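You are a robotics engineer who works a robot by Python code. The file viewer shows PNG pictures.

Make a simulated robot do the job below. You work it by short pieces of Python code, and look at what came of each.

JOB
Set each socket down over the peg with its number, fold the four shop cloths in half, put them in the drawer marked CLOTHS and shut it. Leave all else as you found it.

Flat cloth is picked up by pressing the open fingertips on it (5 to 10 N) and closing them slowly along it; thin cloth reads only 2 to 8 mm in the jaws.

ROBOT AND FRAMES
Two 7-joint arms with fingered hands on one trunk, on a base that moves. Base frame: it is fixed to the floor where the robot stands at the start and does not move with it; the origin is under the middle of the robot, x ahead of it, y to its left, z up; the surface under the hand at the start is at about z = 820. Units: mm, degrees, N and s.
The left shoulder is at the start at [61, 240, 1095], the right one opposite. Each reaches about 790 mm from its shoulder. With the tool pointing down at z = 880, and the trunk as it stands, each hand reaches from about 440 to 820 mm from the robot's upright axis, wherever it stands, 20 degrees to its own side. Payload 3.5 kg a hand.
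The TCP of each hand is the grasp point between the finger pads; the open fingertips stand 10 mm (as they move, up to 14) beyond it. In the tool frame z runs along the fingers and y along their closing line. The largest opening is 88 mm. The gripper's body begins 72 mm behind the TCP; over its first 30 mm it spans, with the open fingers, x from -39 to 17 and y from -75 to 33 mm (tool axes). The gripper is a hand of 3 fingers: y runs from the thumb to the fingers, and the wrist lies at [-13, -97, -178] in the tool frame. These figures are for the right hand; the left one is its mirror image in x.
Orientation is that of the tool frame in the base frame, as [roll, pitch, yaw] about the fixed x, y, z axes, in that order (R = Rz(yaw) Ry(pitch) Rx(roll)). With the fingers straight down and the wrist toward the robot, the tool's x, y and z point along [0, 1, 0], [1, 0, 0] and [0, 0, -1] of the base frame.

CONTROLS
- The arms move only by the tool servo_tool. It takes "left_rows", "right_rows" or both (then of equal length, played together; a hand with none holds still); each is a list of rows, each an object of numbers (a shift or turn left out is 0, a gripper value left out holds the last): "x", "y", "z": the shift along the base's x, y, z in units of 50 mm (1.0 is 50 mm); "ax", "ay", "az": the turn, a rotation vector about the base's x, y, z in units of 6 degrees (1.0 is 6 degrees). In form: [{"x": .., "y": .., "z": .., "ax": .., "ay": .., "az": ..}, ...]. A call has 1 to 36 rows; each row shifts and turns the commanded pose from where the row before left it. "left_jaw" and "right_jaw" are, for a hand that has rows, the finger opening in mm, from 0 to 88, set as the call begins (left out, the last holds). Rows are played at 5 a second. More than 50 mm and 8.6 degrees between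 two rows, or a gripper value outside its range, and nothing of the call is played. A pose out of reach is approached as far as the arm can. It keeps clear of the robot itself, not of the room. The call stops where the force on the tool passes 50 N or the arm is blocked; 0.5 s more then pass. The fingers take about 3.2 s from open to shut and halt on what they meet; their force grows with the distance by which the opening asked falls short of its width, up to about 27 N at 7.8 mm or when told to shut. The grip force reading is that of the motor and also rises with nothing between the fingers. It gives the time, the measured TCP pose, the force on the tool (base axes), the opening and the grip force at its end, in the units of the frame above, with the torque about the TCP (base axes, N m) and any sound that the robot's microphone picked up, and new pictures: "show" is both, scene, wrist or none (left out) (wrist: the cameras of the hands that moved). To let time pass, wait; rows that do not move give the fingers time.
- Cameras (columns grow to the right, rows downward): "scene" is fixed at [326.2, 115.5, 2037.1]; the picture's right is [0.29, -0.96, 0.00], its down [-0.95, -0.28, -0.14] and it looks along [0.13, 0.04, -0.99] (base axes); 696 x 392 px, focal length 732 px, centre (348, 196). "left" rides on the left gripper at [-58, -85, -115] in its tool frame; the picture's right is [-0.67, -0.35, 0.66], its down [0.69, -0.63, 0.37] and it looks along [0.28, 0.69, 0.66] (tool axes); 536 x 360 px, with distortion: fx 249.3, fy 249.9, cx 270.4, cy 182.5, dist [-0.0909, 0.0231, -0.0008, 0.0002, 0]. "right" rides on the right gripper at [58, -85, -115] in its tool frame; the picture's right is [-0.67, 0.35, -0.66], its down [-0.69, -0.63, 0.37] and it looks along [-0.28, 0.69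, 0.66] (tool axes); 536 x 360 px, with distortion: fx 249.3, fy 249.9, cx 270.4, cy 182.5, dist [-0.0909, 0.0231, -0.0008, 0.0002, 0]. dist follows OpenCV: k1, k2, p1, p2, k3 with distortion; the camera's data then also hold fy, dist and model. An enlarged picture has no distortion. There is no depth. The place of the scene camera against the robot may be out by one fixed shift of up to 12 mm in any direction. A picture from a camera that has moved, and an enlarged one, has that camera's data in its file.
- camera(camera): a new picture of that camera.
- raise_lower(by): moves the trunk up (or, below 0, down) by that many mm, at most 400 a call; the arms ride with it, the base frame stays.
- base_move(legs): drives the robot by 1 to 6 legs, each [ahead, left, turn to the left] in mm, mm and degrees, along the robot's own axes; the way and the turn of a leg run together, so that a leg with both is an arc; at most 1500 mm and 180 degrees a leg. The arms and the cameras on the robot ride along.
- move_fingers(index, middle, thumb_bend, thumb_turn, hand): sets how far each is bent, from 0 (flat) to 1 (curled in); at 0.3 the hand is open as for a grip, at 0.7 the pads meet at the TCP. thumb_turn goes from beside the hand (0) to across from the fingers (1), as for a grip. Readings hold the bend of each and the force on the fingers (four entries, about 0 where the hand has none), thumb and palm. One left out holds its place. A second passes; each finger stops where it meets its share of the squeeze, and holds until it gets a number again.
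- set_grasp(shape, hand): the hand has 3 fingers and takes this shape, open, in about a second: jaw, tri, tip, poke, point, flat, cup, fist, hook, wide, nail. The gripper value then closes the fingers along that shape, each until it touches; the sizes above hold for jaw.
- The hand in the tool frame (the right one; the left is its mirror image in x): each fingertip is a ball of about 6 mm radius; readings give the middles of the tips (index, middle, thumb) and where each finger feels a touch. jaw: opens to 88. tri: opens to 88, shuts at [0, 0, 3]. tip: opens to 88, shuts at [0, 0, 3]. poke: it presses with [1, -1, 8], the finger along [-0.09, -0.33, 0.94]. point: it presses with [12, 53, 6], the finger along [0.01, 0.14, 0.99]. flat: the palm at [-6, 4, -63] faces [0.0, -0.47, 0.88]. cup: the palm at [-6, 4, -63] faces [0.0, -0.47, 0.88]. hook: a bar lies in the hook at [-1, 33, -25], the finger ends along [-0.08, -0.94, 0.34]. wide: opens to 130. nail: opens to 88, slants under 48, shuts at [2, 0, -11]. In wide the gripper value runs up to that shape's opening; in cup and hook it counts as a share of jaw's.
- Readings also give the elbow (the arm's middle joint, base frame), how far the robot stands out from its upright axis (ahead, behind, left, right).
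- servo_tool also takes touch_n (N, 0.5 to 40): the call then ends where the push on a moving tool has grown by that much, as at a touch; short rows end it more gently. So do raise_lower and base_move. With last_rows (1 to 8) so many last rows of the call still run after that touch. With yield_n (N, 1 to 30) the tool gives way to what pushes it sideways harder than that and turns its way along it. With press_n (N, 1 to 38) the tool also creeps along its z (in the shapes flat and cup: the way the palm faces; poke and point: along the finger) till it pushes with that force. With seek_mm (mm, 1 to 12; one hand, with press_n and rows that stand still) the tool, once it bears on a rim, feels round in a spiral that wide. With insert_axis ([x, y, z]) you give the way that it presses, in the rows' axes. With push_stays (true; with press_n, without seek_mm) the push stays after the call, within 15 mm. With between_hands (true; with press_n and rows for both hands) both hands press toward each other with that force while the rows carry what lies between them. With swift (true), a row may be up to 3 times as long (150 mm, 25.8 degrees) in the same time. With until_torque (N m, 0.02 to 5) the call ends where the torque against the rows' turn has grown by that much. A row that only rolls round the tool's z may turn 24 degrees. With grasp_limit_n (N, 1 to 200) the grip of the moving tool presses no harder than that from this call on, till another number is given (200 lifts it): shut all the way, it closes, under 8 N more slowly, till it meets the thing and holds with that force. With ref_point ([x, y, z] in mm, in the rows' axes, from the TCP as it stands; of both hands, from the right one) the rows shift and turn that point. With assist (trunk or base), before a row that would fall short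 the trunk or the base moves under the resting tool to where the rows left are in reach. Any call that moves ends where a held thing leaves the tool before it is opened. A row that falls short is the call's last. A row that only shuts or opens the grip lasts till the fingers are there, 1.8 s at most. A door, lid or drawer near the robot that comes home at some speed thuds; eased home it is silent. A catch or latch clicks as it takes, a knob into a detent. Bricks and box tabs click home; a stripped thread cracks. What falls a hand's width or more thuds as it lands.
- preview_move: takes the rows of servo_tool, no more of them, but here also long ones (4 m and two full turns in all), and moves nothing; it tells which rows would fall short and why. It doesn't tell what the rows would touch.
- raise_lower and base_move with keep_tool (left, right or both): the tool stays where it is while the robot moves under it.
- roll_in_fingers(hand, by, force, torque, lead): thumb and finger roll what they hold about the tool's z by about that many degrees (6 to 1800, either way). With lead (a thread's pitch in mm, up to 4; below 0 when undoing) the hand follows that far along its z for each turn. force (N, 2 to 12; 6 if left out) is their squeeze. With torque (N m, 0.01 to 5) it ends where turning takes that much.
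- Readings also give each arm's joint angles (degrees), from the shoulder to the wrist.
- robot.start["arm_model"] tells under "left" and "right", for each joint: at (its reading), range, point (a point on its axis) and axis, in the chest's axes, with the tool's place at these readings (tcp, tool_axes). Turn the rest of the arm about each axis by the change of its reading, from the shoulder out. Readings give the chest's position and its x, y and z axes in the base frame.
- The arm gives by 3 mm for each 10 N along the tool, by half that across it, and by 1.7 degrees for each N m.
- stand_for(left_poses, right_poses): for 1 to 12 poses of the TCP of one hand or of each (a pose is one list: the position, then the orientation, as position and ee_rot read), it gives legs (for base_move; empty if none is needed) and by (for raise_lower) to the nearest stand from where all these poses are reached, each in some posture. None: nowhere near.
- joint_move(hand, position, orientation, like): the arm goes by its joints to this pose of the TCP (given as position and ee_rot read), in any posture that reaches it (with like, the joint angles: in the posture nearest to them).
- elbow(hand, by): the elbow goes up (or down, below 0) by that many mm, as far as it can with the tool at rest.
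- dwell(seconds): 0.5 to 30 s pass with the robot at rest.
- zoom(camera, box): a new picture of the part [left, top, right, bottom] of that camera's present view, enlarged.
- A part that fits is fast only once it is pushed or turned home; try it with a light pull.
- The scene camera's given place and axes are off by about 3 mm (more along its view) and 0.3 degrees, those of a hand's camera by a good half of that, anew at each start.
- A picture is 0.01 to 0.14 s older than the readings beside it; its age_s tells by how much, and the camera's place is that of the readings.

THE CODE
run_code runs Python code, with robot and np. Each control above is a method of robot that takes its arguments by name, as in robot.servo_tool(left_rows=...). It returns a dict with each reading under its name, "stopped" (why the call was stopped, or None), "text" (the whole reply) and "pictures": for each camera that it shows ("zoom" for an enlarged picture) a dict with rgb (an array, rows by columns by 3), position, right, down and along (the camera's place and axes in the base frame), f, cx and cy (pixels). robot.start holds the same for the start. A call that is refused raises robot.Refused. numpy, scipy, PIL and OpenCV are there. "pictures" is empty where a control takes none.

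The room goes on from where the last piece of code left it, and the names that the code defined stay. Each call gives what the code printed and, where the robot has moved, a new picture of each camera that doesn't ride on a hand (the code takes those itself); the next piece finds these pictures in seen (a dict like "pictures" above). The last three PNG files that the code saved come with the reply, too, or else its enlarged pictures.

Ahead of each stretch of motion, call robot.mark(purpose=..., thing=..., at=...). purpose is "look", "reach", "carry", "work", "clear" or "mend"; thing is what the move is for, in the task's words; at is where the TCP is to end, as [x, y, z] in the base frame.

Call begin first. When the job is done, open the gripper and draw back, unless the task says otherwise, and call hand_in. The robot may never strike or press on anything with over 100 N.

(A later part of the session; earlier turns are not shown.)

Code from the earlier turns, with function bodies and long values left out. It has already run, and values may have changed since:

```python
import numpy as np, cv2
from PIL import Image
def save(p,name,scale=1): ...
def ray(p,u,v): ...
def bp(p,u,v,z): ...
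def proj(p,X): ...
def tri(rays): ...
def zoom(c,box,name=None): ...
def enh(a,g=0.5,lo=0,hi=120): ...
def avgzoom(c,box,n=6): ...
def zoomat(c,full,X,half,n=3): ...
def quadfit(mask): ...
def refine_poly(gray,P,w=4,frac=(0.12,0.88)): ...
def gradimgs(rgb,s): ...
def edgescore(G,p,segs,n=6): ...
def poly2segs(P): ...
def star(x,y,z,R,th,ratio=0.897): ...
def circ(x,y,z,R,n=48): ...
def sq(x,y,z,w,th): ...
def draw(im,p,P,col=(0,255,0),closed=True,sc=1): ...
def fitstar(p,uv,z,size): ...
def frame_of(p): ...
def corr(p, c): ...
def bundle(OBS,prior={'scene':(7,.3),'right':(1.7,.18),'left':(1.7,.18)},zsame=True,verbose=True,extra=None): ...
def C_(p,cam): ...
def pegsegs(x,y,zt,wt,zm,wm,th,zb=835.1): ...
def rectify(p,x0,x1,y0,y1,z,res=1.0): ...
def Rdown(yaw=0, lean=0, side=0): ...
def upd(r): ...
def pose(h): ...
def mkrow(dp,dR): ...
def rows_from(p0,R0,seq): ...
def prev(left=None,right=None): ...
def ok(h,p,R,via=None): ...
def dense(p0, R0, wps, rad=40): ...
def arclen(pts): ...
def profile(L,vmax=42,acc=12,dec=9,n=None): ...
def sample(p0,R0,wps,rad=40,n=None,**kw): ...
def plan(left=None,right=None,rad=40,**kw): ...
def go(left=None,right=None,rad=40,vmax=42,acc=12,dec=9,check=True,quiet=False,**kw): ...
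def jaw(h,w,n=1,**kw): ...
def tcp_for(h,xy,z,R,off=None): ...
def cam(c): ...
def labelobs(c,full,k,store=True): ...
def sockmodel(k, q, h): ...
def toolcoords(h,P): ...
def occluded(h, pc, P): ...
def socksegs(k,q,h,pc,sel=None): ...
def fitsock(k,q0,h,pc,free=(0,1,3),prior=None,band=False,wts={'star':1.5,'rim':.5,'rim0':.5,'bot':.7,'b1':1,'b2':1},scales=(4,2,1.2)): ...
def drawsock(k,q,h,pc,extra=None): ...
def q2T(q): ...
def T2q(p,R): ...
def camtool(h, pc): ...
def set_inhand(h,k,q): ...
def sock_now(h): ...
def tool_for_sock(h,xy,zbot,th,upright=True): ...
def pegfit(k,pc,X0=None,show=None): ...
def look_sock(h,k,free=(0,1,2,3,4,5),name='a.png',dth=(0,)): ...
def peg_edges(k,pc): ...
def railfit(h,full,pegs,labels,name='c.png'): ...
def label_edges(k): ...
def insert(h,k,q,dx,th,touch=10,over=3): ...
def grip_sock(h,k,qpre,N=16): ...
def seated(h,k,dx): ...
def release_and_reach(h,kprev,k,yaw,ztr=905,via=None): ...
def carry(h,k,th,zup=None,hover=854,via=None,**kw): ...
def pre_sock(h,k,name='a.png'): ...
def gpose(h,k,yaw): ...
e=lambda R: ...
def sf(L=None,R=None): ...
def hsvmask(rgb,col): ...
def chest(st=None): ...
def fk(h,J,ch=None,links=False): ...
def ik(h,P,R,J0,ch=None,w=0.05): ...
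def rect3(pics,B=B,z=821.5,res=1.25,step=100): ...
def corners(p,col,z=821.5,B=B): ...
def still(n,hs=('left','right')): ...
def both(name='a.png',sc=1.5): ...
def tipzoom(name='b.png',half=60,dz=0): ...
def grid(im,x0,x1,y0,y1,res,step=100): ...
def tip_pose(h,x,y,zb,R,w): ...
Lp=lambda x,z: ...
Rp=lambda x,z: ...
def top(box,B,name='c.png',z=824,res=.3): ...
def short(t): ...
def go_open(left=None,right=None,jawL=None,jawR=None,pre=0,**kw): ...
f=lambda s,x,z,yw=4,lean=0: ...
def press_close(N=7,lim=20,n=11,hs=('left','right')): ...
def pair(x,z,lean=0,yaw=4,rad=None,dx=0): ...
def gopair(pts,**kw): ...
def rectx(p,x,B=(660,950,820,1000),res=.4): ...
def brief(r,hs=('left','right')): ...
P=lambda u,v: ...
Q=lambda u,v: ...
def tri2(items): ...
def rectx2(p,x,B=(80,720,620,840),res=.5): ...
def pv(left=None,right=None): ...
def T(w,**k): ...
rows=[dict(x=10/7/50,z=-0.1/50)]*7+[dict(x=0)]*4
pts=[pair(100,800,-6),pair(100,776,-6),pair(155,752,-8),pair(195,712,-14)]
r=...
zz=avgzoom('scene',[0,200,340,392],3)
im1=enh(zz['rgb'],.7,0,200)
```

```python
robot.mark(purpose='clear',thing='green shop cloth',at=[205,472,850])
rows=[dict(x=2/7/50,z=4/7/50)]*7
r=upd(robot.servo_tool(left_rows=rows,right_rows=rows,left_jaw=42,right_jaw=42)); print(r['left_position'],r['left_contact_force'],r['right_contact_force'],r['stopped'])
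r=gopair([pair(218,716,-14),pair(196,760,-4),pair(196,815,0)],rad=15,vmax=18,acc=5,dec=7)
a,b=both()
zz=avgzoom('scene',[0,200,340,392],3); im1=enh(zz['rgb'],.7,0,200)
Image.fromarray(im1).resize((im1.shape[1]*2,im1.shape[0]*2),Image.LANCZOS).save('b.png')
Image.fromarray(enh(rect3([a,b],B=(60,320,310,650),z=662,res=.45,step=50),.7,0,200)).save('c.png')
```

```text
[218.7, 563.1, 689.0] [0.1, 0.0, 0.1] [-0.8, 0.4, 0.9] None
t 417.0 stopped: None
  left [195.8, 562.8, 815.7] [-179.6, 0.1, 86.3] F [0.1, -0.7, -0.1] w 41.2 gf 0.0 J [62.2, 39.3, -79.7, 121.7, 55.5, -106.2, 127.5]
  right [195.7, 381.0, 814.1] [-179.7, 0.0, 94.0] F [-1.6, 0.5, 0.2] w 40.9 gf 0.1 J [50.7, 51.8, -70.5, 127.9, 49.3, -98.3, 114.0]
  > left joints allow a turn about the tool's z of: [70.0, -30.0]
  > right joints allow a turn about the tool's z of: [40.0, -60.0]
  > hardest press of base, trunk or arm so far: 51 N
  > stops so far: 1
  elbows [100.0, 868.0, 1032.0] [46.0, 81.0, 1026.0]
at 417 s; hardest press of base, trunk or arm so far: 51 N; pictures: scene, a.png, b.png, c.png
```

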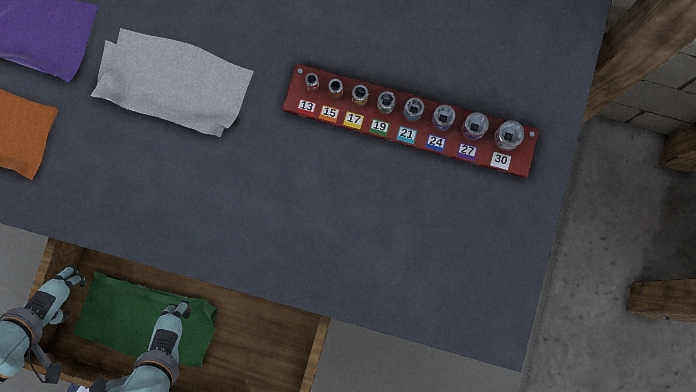

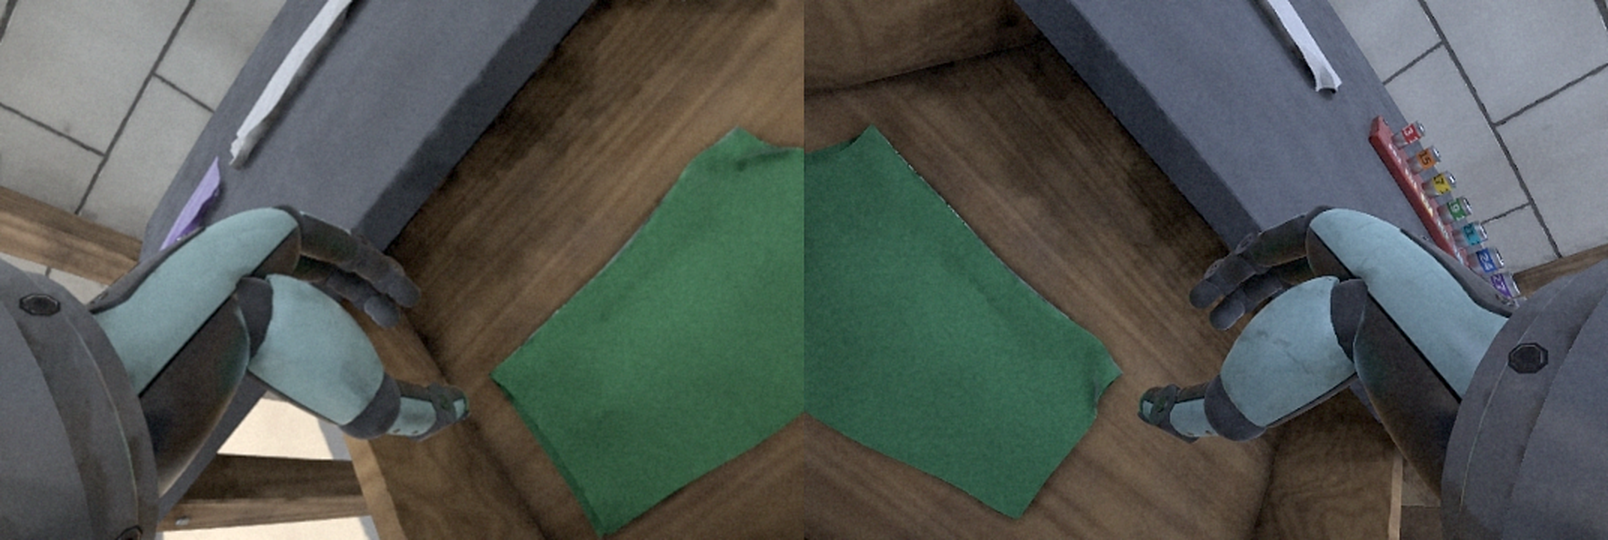

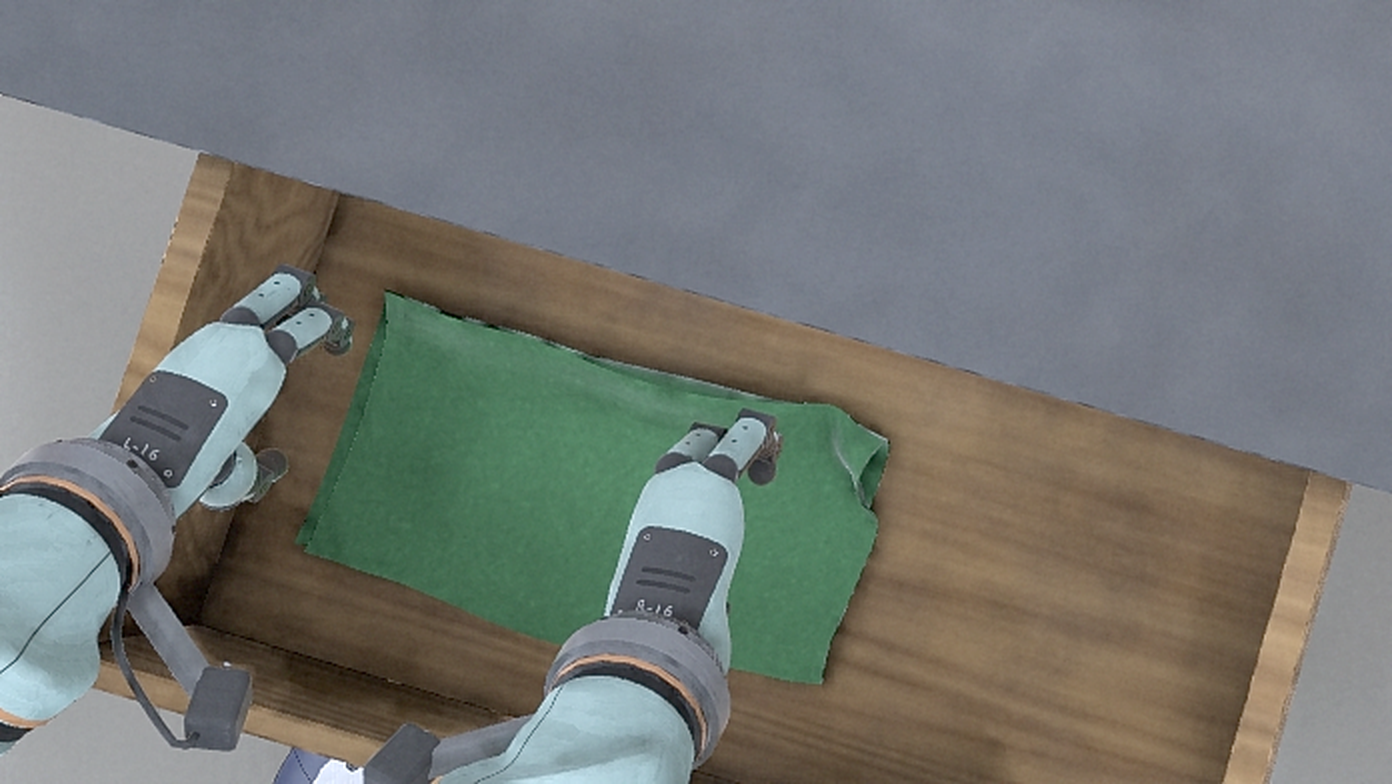

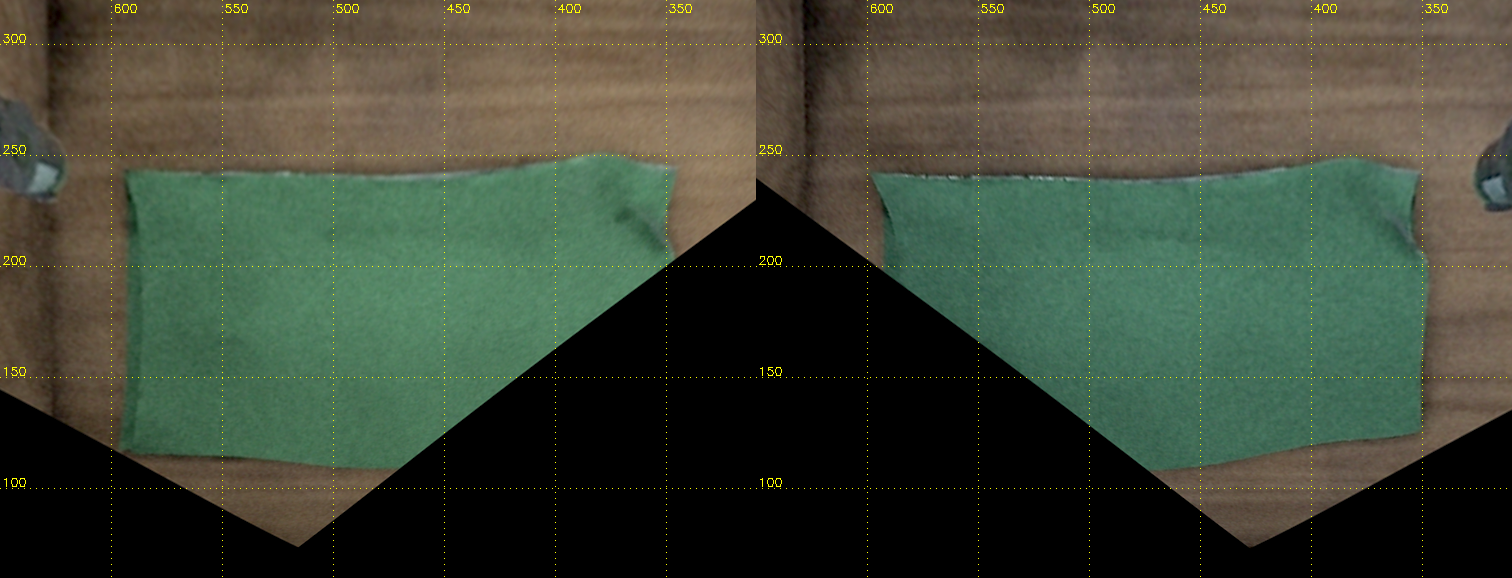

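```python
robot.mark(purpose='reach',thing='white shop cloth',at=[542,520,833])
p1=pair(205,872,0)
yl,yr=612,435
r=go_open(left=[p1[0],pair(330,900,3)[0],pair(480,885,6)[0]],right=[p1[1],pair(330,900,3)[1],pair(480,885,6)[1]],jawL=46,jawR=46,rad=45,vmax=36,acc=8,dec=9)
r=upd(robot.base_move(legs=[[34,0,0.3]])); print(r['robot x, y, heading'],r['stopped'],r['right_position'],r['left_position'],[l for l in r['text'].split('\n') if 'slow' in l or 'crawl' in l or 'bump' in l])
a,b=both()
s=cam('scene')
Image.fromarray(enh(rect3([a,b,s],B=(470,700,360,680),z=828,res=.6,step=50),1,0,230)).save('c.png')
```

```text
t 420.4 stopped: None
  left [480.5, 612.9, 884.0] [173.8, 0.0, 85.7] F [-1.5, -0.2, 0.8] w 44.9 gf 0.0 J [76.4, 33.2, -66.8, 64.6, 59.5, -63.0, 71.2]
  right [480.6, 435.4, 883.3] [174.1, 0.0, 94.0] F [-1.1, 0.0, 1.9] w 45.2 gf 0.1 J [76.3, 27.1, -63.0, 60.3, 57.2, -65.9, 71.0]
  > left joints allow a turn about the tool's z of: [60.0, -60.0]
  > right joints allow a turn about the tool's z of: [50.0, -60.0]
  > hardest press of base, trunk or arm so far: 51 N
  > stops so far: 1
  elbows [143.0, 816.0, 1091.0] [144.0, 230.0, 1081.0]
[-176.9, 510.7, -0.1] None [515.8, 438.7, 882.4] [514.8, 615.6, 883.4] []
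at 422 s; hardest press of base, trunk or arm so far: 51 N; pictures: scene, a.png, c.png
```

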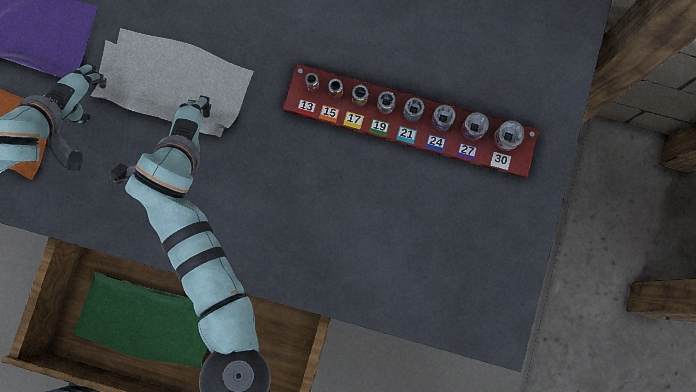

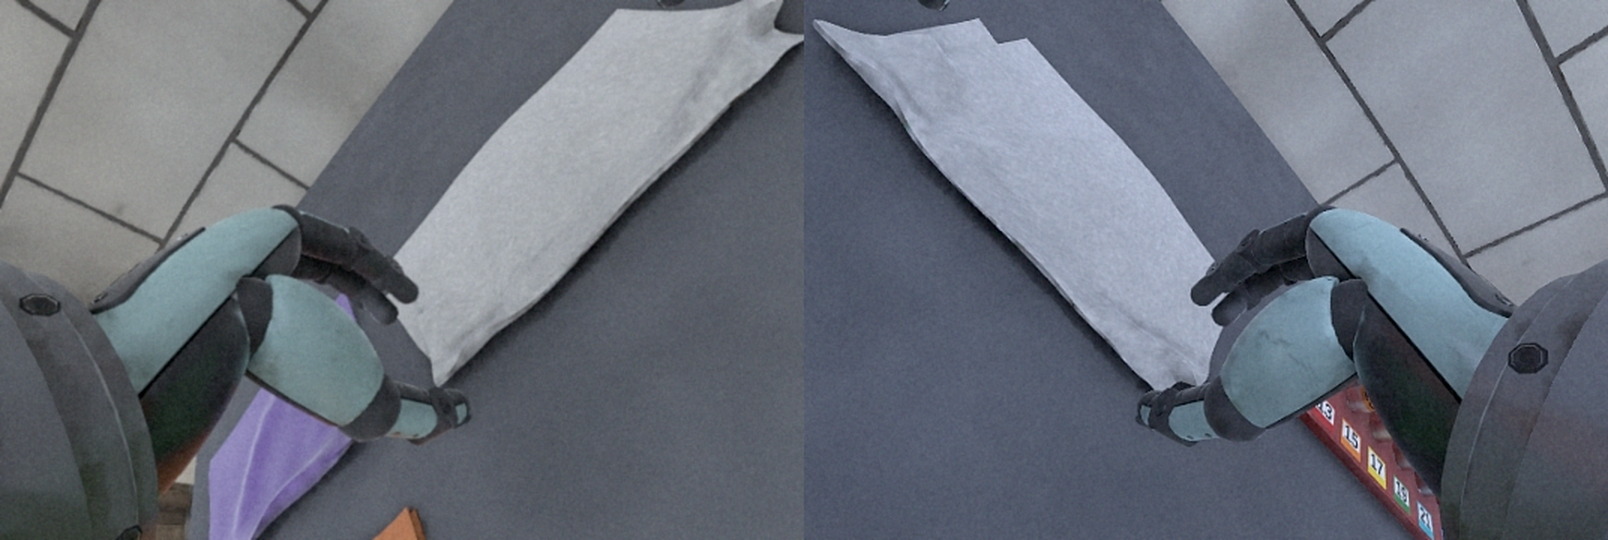

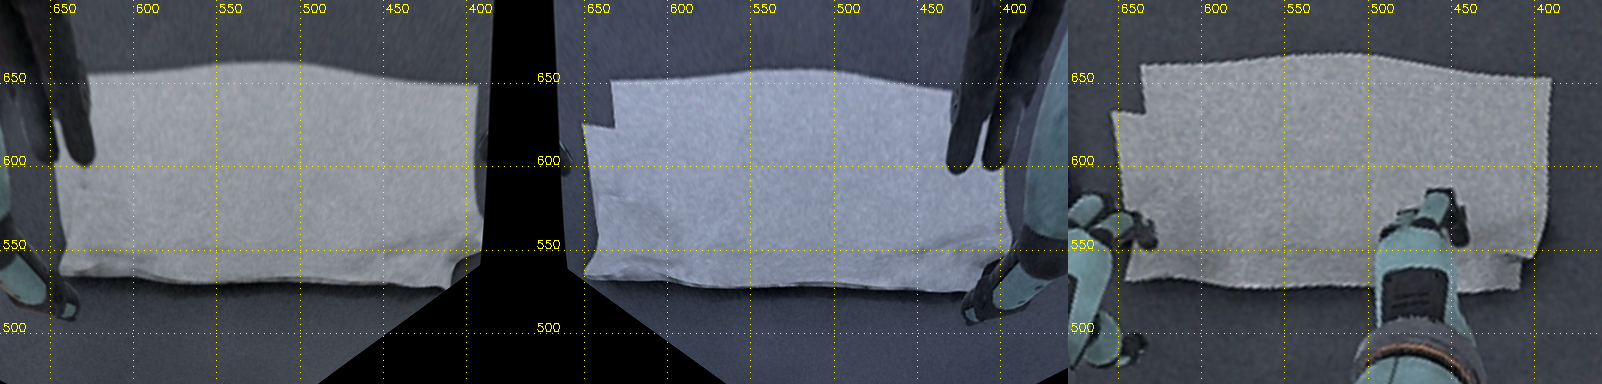

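```python
yl,yr=611,436
pts=[pair(549,860,4.5,dx=-3),pair(549,833.2,4.5,dx=-3)]
r=go_open(left=[p[0] for p in pts],right=[p[1] for p in pts],jawL=53,jawR=53,rad=14,vmax=14,acc=6,dec=3)
a,b=both(); tipzoom('b.png',60)
```

```text
t 424.6 stopped: None
  left [550.1, 611.8, 833.7] [175.6, -0.2, 86.0] F [-0.1, -1.8, 3.0] w 51.8 gf 0.1 J [78.2, 18.3, -66.2, 33.0, 63.1, -48.5, 50.8]
  right [544.2, 435.4, 833.3] [175.5, 0.1, 94.0] F [-1.8, 0.0, 1.9] w 53.1 gf 0.0 J [77.8, 15.5, -63.0, 33.3, 58.1, -50.9, 54.6]
  > left joints allow a turn about the tool's z of: [10.0, -20.0]
  > right joints allow a turn about the tool's z of: [20.0, -10.0]
  > hardest press of base, trunk or arm so far: 51 N
  > stops so far: 1
  elbows [180.0, 741.0, 1076.0] [179.0, 293.0, 1071.0]
at 425 s; hardest press of base, trunk or arm so far: 51 N; pictures: scene, a.png, b.png
```

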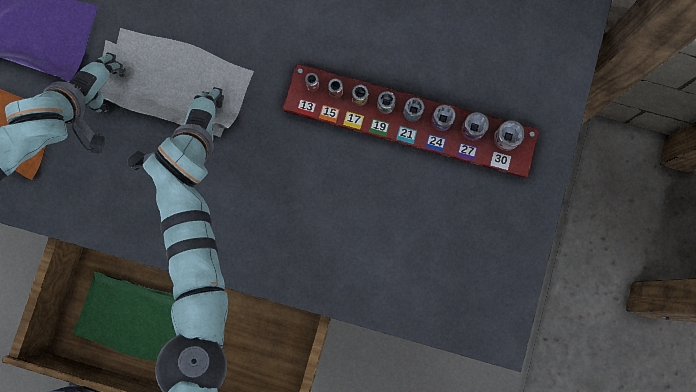

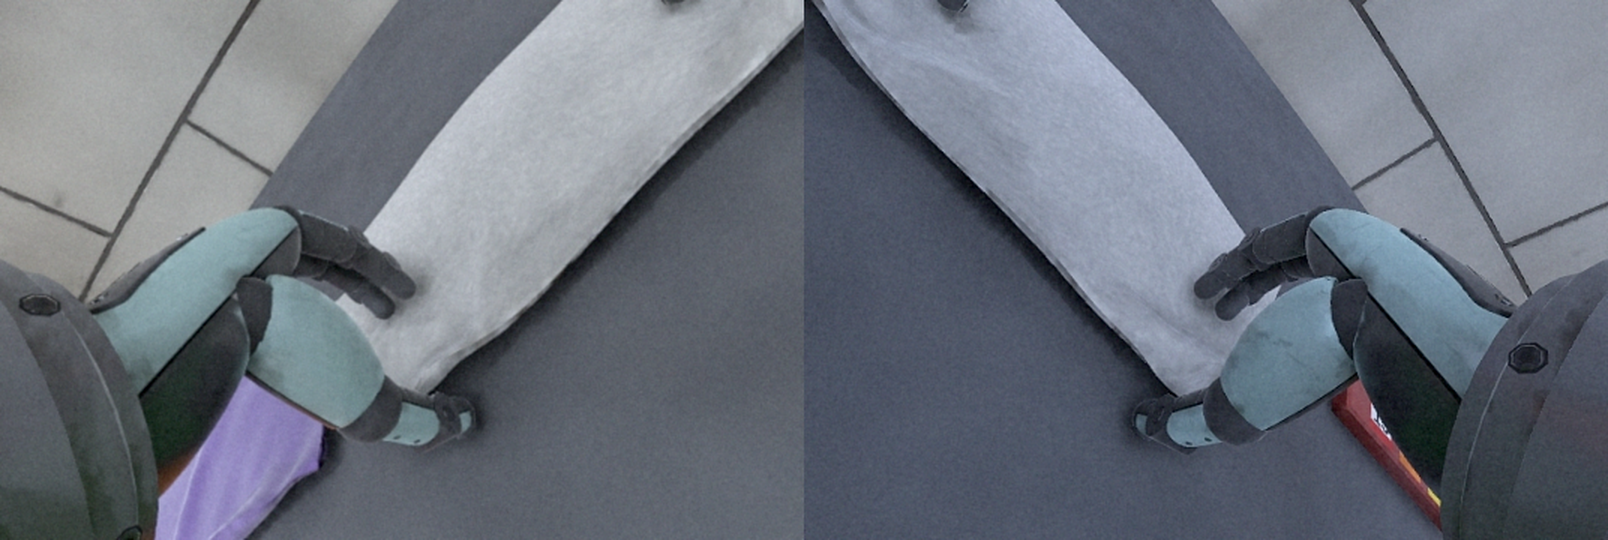

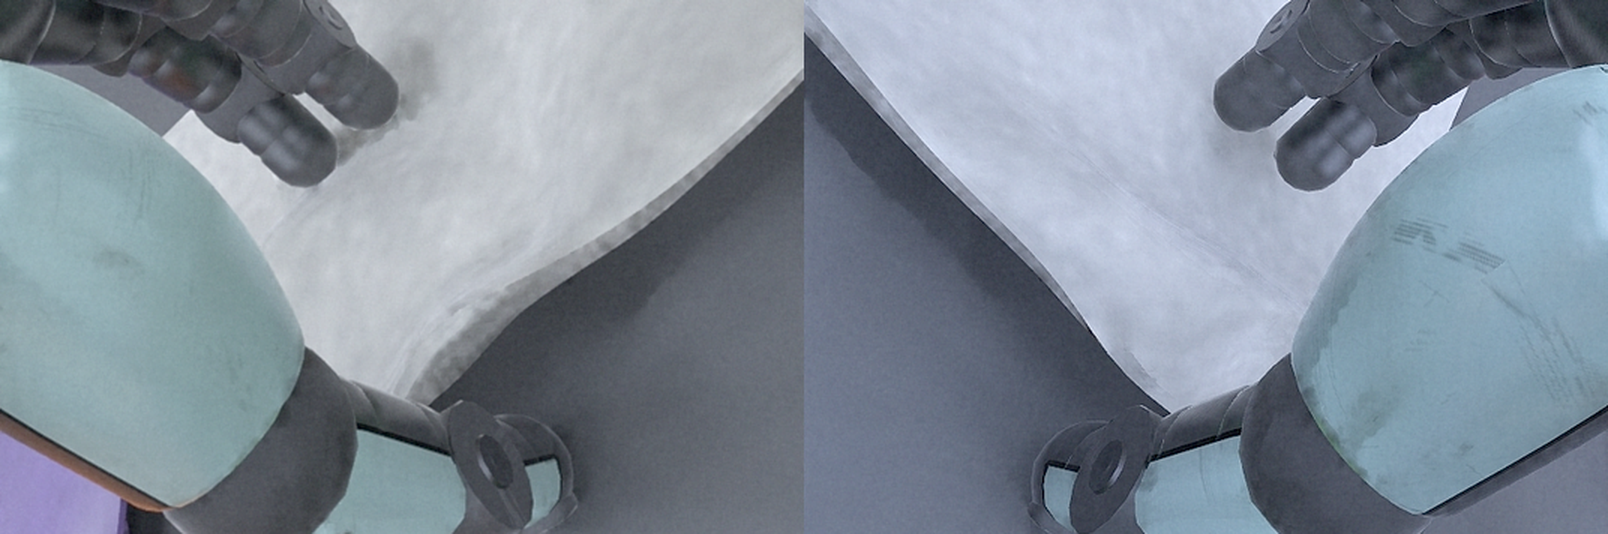

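```python
rows=[dict(x=3/8/50)]*8+[dict(x=0)]*4
print(robot.preview_move(left_rows=rows,right_rows=rows)['text'][:80])
r=upd(robot.servo_tool(left_rows=rows,right_rows=rows,left_jaw=0,right_jaw=0,grasp_limit_n=14)); brief(r)
print(r['left_fingertips'],r['right_fingertips'])
a,b=both(); tipzoom('b.png',60)
zz=avgzoom('scene',[80,10,280,140],3); im1=enh(zz['rgb'],1,0,230)
Image.fromarray(im1).resize((im1.shape[1]*2,im1.shape[0]*2),Image.LANCZOS).save('c.png')
```

```text
every row is in reach
left fingertips at the last pose, as now bent (base frame)
t 429.6 stopped: None
  left [552.8, 610.7, 834.9] [175.6, -0.2, 85.9] F [-3.2, -0.7, 2.6] w 0.0 gf 14.2 J [79.1, 16.2, -65.5, 28.4, 64.5, -47.1, 47.2]
  right [546.2, 435.3, 834.4] [175.4, 0.2, 94.1] F [-3.5, 0.9, 5.2] w 0.0 gf 13.6 J [78.6, 14.0, -62.6, 29.8, 59.0, -49.6, 51.9]
  > left joints allow a turn about the tool's z of: [10.0, -20.0]
  > right joints allow a turn about the tool's z of: [20.0, -10.0]
  > hardest press of base, trunk or arm so far: 51 N
  > stops so far: 1
  elbows [180.0, 729.1, 1077.0] [179.0, 301.0, 1073.0]
[[-5.8, 1.4, 2.6], [9.0, 1.9, 3.1], [-2.3, -10.0, 4.2]] [[5.3, 1.5, 3.0], [-9.4, 3.6, 4.1], [-0.3, -8.6, 4.1]]
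at 430 s; hardest press of base, trunk or arm so far: 51 N; pictures: scene, a.png, b.png, c.png
```

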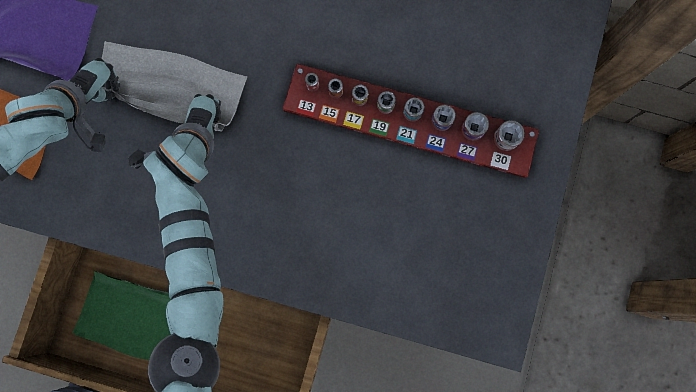

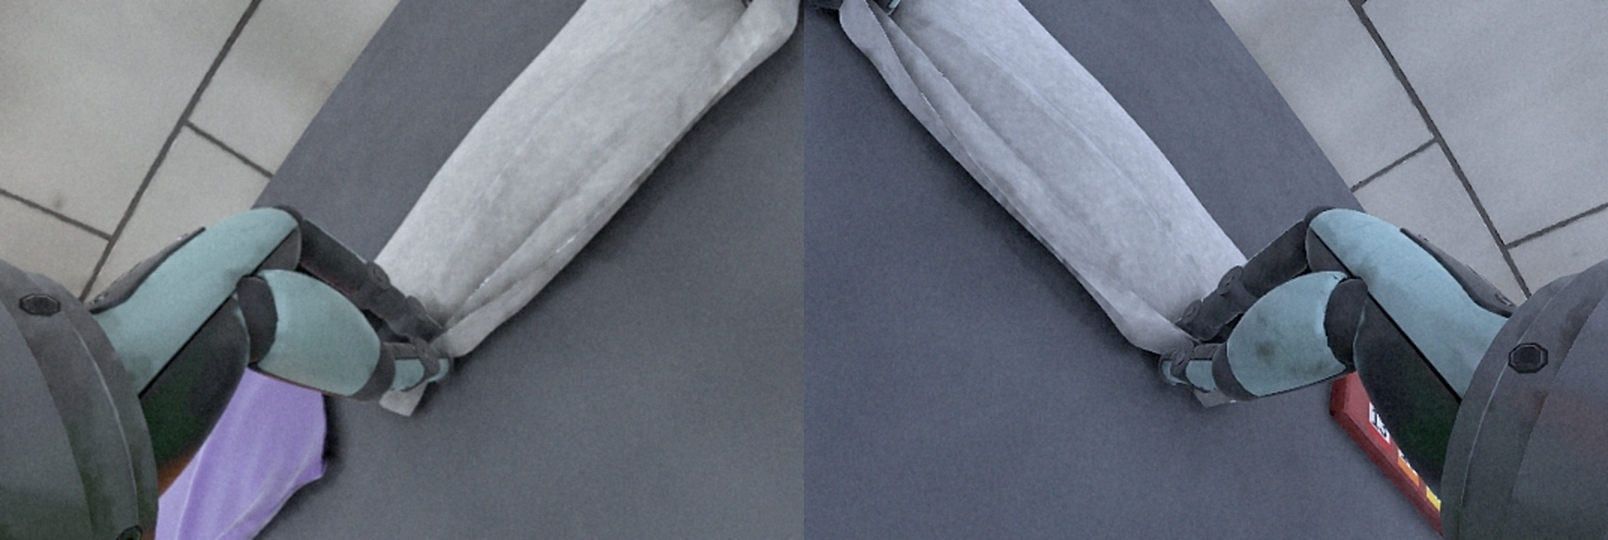

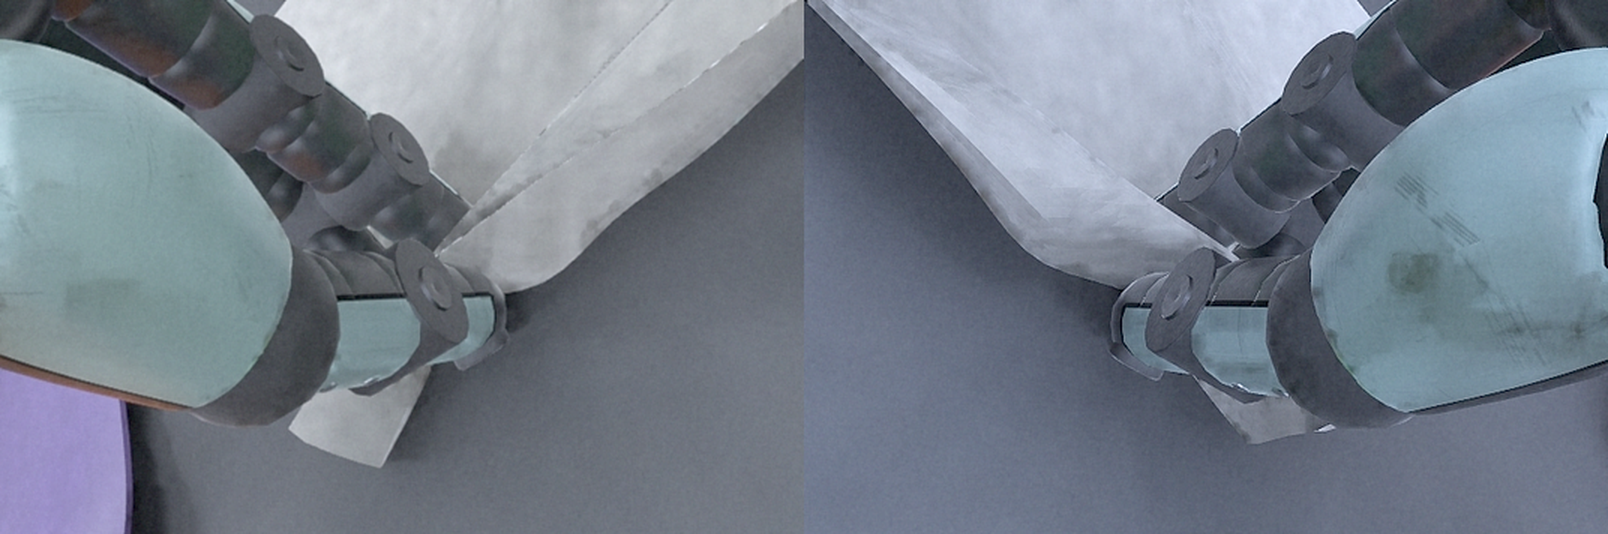

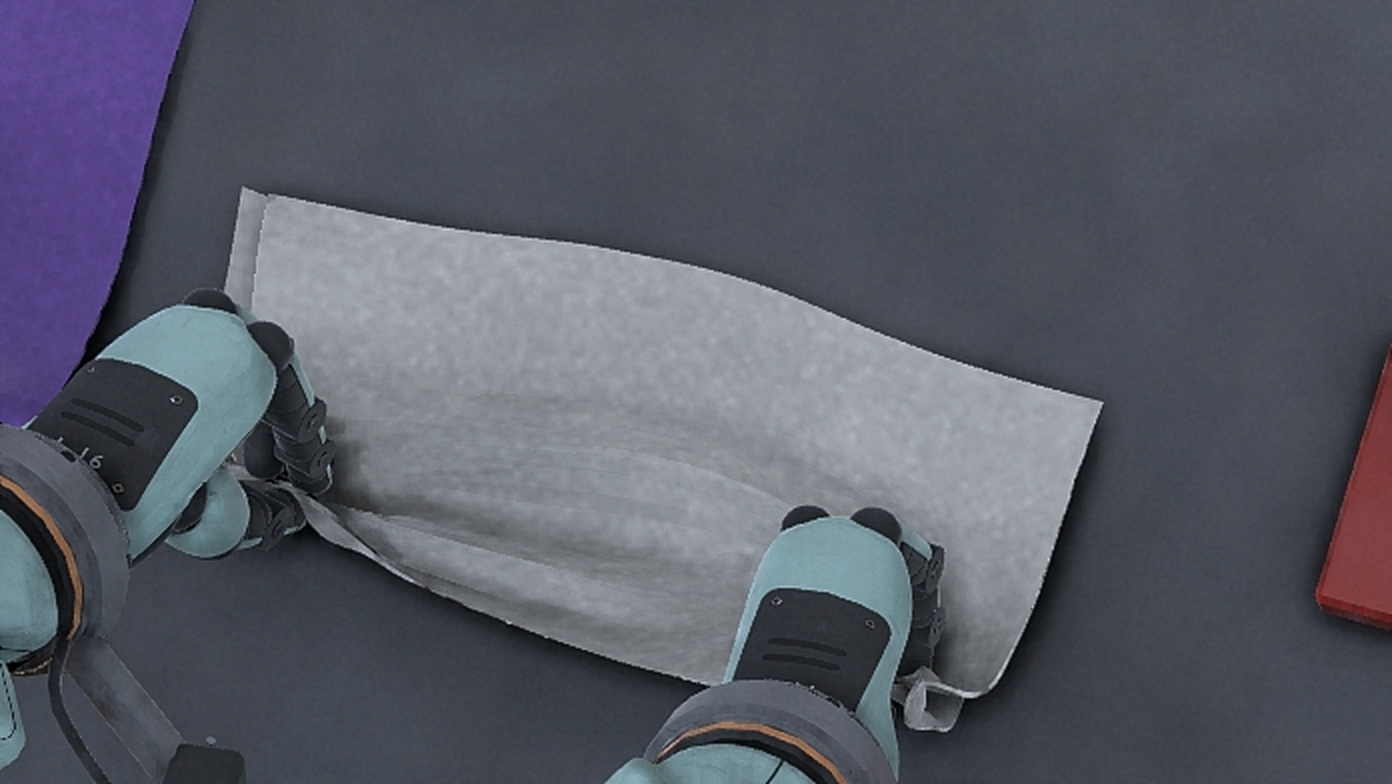

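```python
robot.mark(purpose='carry',thing='white shop cloth',at=[214,472,694])
yl,yr=610.5,435.5
r=gopair([pair(545,862,3,dx=-2)],vmax=10,acc=4,dec=8,quiet=True); print(r['left_finger_force'],r['right_finger_force'],r['stopped'])
if r['stopped'] is None and min(r['left_finger_force'],r['right_finger_force'])>12:
    p1=pair(530,958,0)
    yl,yr=561,386
    r=gopair([p1,pair(225,958,0),pair(165,860,-5)],rad=40,vmax=30,acc=6,dec=5)
a,b=both()
zz=avgzoom('scene',[0,200,340,392],3); im1=enh(zz['rgb'],.8,0,220)
Image.fromarray(im1).resize((im1.shape[1]*2,im1.shape[0]*2),Image.LANCZOS).save('b.png')
Image.fromarray(enh(np.hstack([rectx(a,158,B=(330,620,720,900)),rectx(b,158,B=(330,620,720,900))]),1,0,230)).save('c.png')
```

```text
14.0 14.7 None
t 436.5 stopped: None
  left [165.9, 560.3, 859.4] [-174.8, 0.3, 86.2] F [-0.8, -0.1, 0.1] w 0.0 gf 13.9 J [73.8, 39.8, -85.6, 134.5, 73.3, -116.4, 146.0]
  right [164.6, 386.5, 858.8] [-174.6, 0.1, 93.8] F [-1.7, 0.4, 0.9] w 0.0 gf 14.1 J [57.6, 54.0, -73.7, 142.1, 66.9, -114.5, 130.9]
  > left joints allow a turn about the tool's z of: [330.0, -10.0]
  > right joints allow a turn about the tool's z of: [20.0, -330.0]
  > hardest press of base, trunk or arm so far: 51 N
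  > stops so far: 1
  elbows [160.0, 854.0, 1082.0] [99.0, 82.0, 1055.0]
at 437 s; hardest press of base, trunk or arm so far: 51 N; pictures: scene, a.png, b.png, c.png
```

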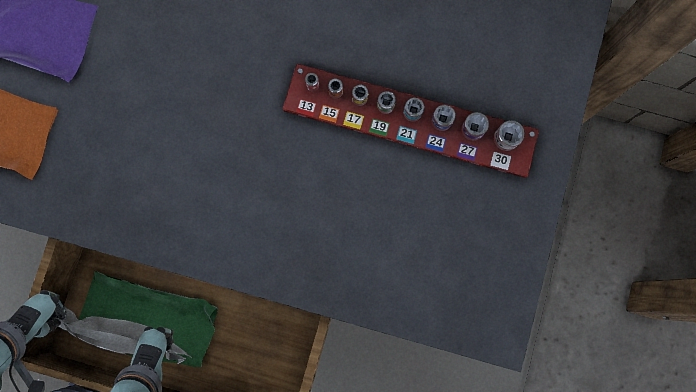

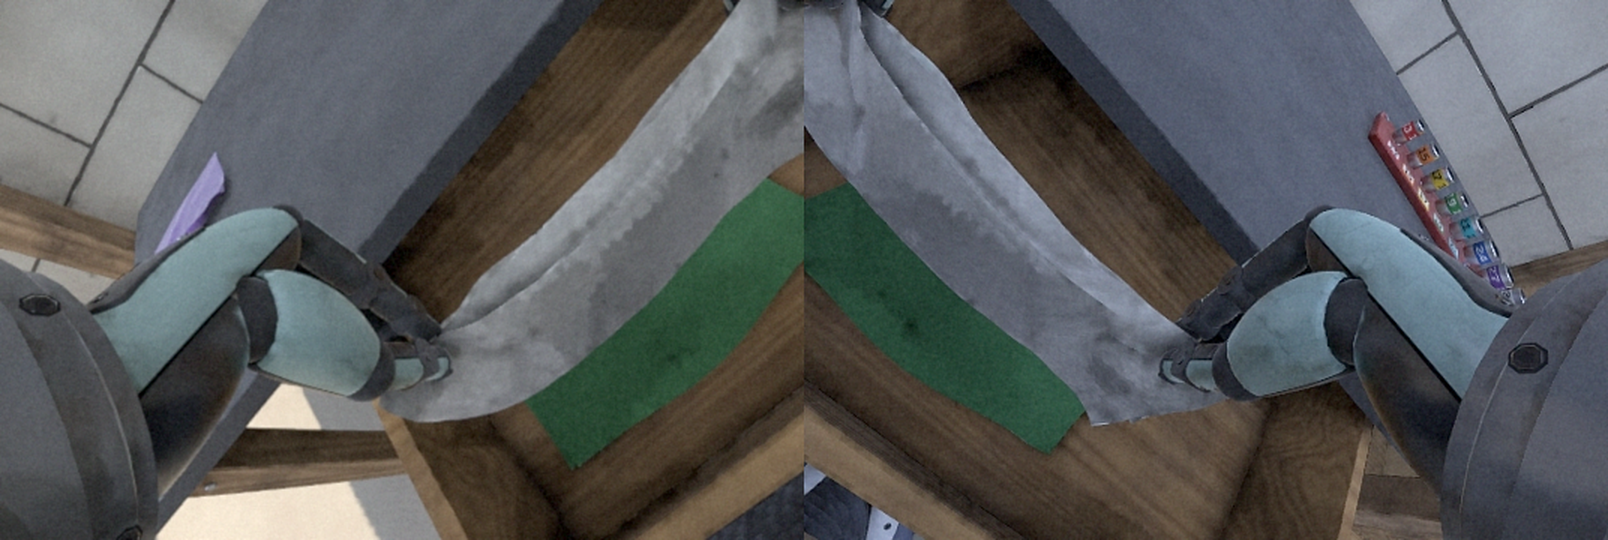

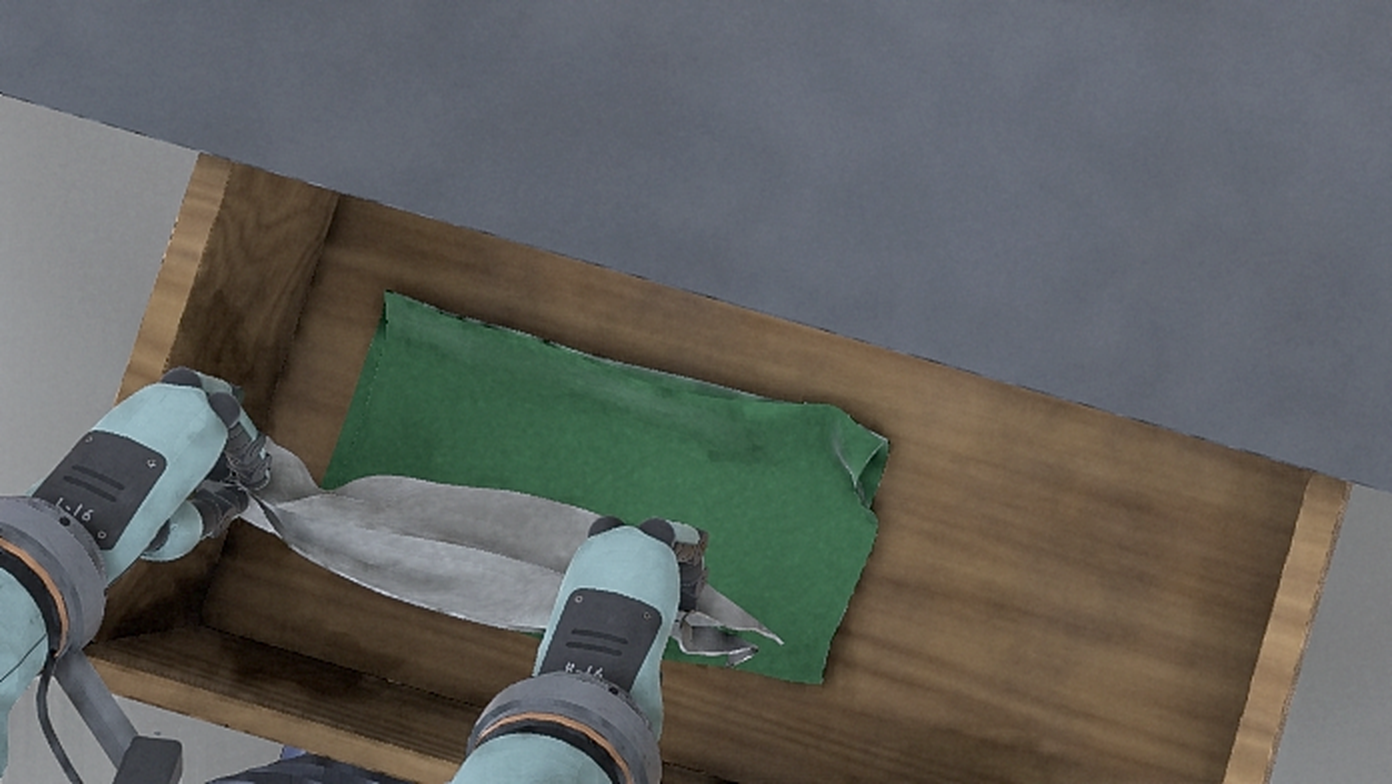

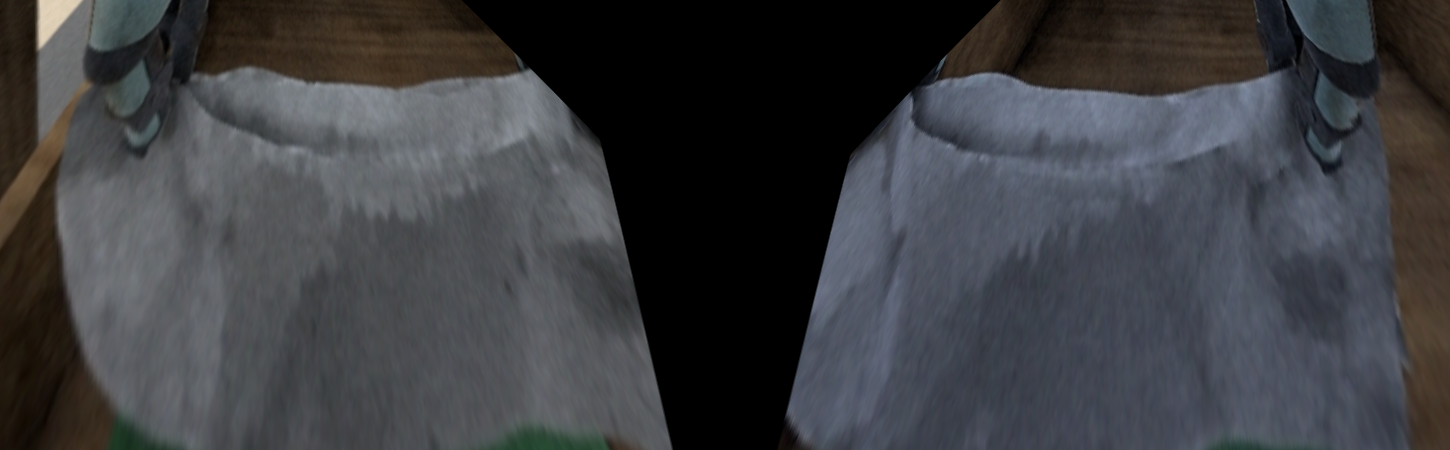

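```python
pts=[pair(116,795,-8),pair(116,767,-8),pair(168,746,-10),pair(203,712,-16),pair(215,695,-20)]
r=gopair(pts,rad=12,vmax=15,acc=5,dec=4)
a,b=both()
zz=avgzoom('scene',[0,200,340,392],3); im1=enh(zz['rgb'],.8,0,220)
Image.fromarray(im1).resize((im1.shape[1]*2,im1.shape[0]*2),Image.LANCZOS).save('b.png')
```

```text
t 441.2 stopped: None
  left [214.9, 561.3, 695.0] [-160.1, 0.0, 86.0] F [0.1, -0.1, 2.5] w 0.0 gf 14.3 J [64.9, 32.1, -92.3, 97.5, 61.8, -78.0, 112.3]
  right [214.9, 386.3, 693.8] [-160.2, -0.6, 93.8] F [-1.4, 1.0, 1.8] w 0.0 gf 14.5 J [53.9, 43.9, -82.4, 103.9, 57.5, -77.5, 102.1]
  > left joints allow a turn about the tool's z of: [40.0, -60.0]
  > right joints allow a turn about the tool's z of: [60.0, -40.0]
  > hardest press of base, trunk or arm so far: 51 N
  > stops so far: 1
  elbows [143.0, 832.0, 1023.0] [101.0, 119.0, 1009.0]
at 441 s; hardest press of base, trunk or arm so far: 51 N; pictures: scene, a.png, b.png
```

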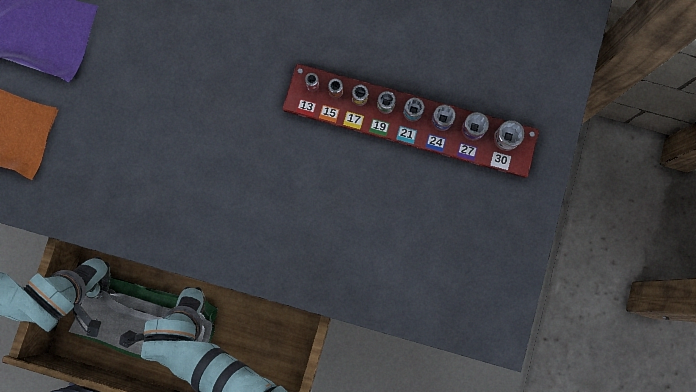

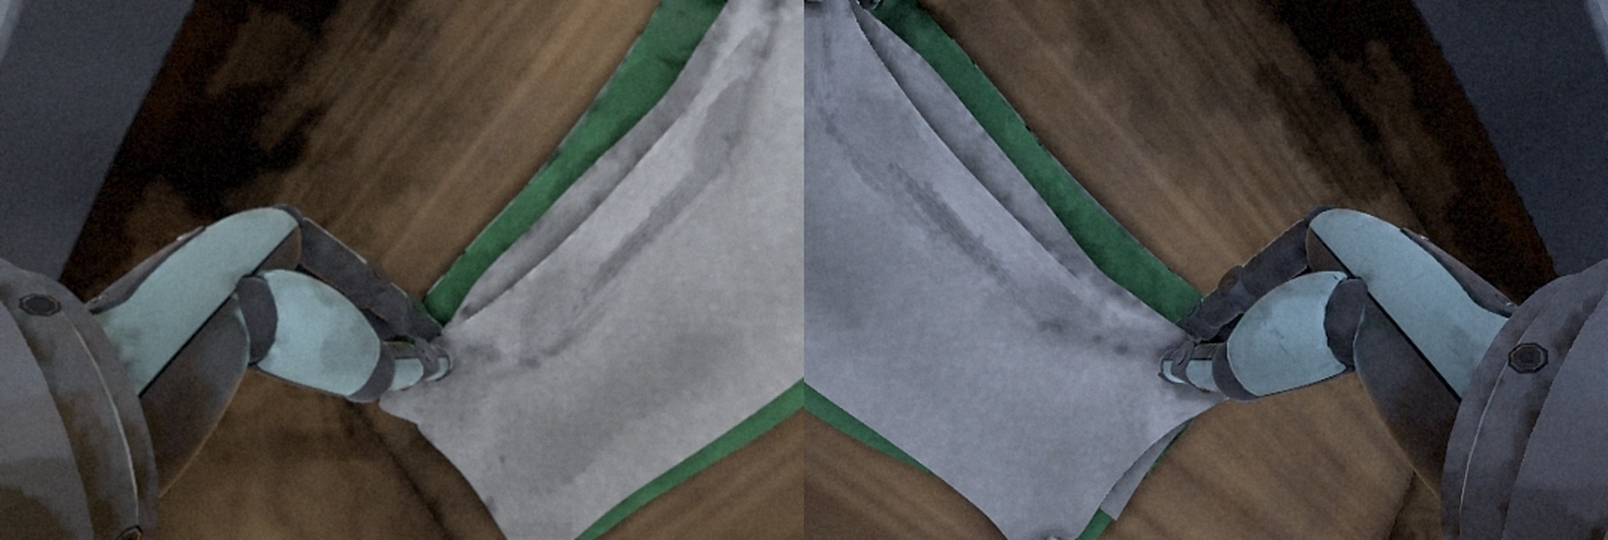

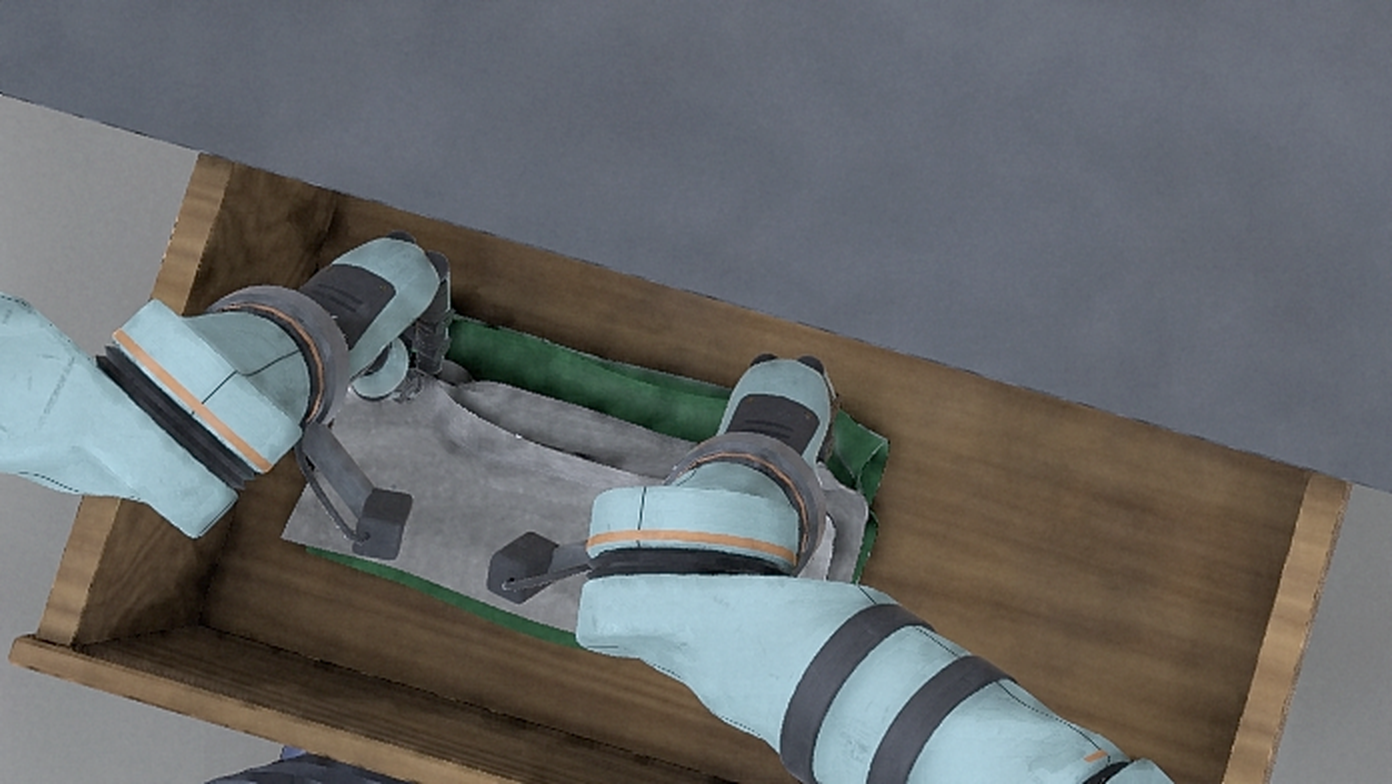

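```python
robot.mark(purpose='clear',thing='white shop cloth',at=[196,472,850])
rows=[dict(x=3/7/50,z=4/7/50)]*7
r=upd(robot.servo_tool(left_rows=rows,right_rows=rows,left_jaw=42,right_jaw=42)); print(r['left_position'],r['left_contact_force'],r['right_contact_force'],r['stopped'])
r=gopair([pair(216,722,-14),pair(196,765,-4),pair(196,815,0)],rad=15,vmax=18,acc=5,dec=7)
a,b=both()
zz=avgzoom('scene',[0,200,340,392],3); im1=enh(zz['rgb'],.8,0,220)
Image.fromarray(im1).resize((im1.shape[1]*2,im1.shape[0]*2),Image.LANCZOS).save('b.png')
Image.fromarray(enh(rect3([a,b],B=(60,320,310,650),z=670,res=.45,step=50),.8,0,220)).save('c.png')
```

```text
[217.3, 561.1, 699.7] [-0.6, -0.5, 1.6] [-2.3, 0.2, 1.8] None
t 446.6 stopped: None
  left [196.9, 561.3, 815.0] [-179.7, -0.1, 86.0] F [0.4, -0.4, -0.3] w 40.9 gf 0.1 J [69.0, 38.7, -89.7, 126.5, 57.4, -108.6, 139.4]
  right [195.3, 385.8, 814.3] [-179.5, 0.1, 94.1] F [-2.6, 0.5, 0.2] w 41.9 gf 0.1 J [54.8, 52.8, -79.2, 133.7, 49.2, -102.9, 124.7]
  > left joints allow a turn about the tool's z of: [200.0, -20.0]
  > right joints allow a turn about the tool's z of: [30.0, -70.0]
  > hardest press of base, trunk or arm so far: 51 N
  > stops so far: 1
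  elbows [150.0, 857.0, 1056.0] [91.0, 83.0, 1039.0]
at 447 s; hardest press of base, trunk or arm so far: 51 N; pictures: scene, a.png, b.png, c.png
```

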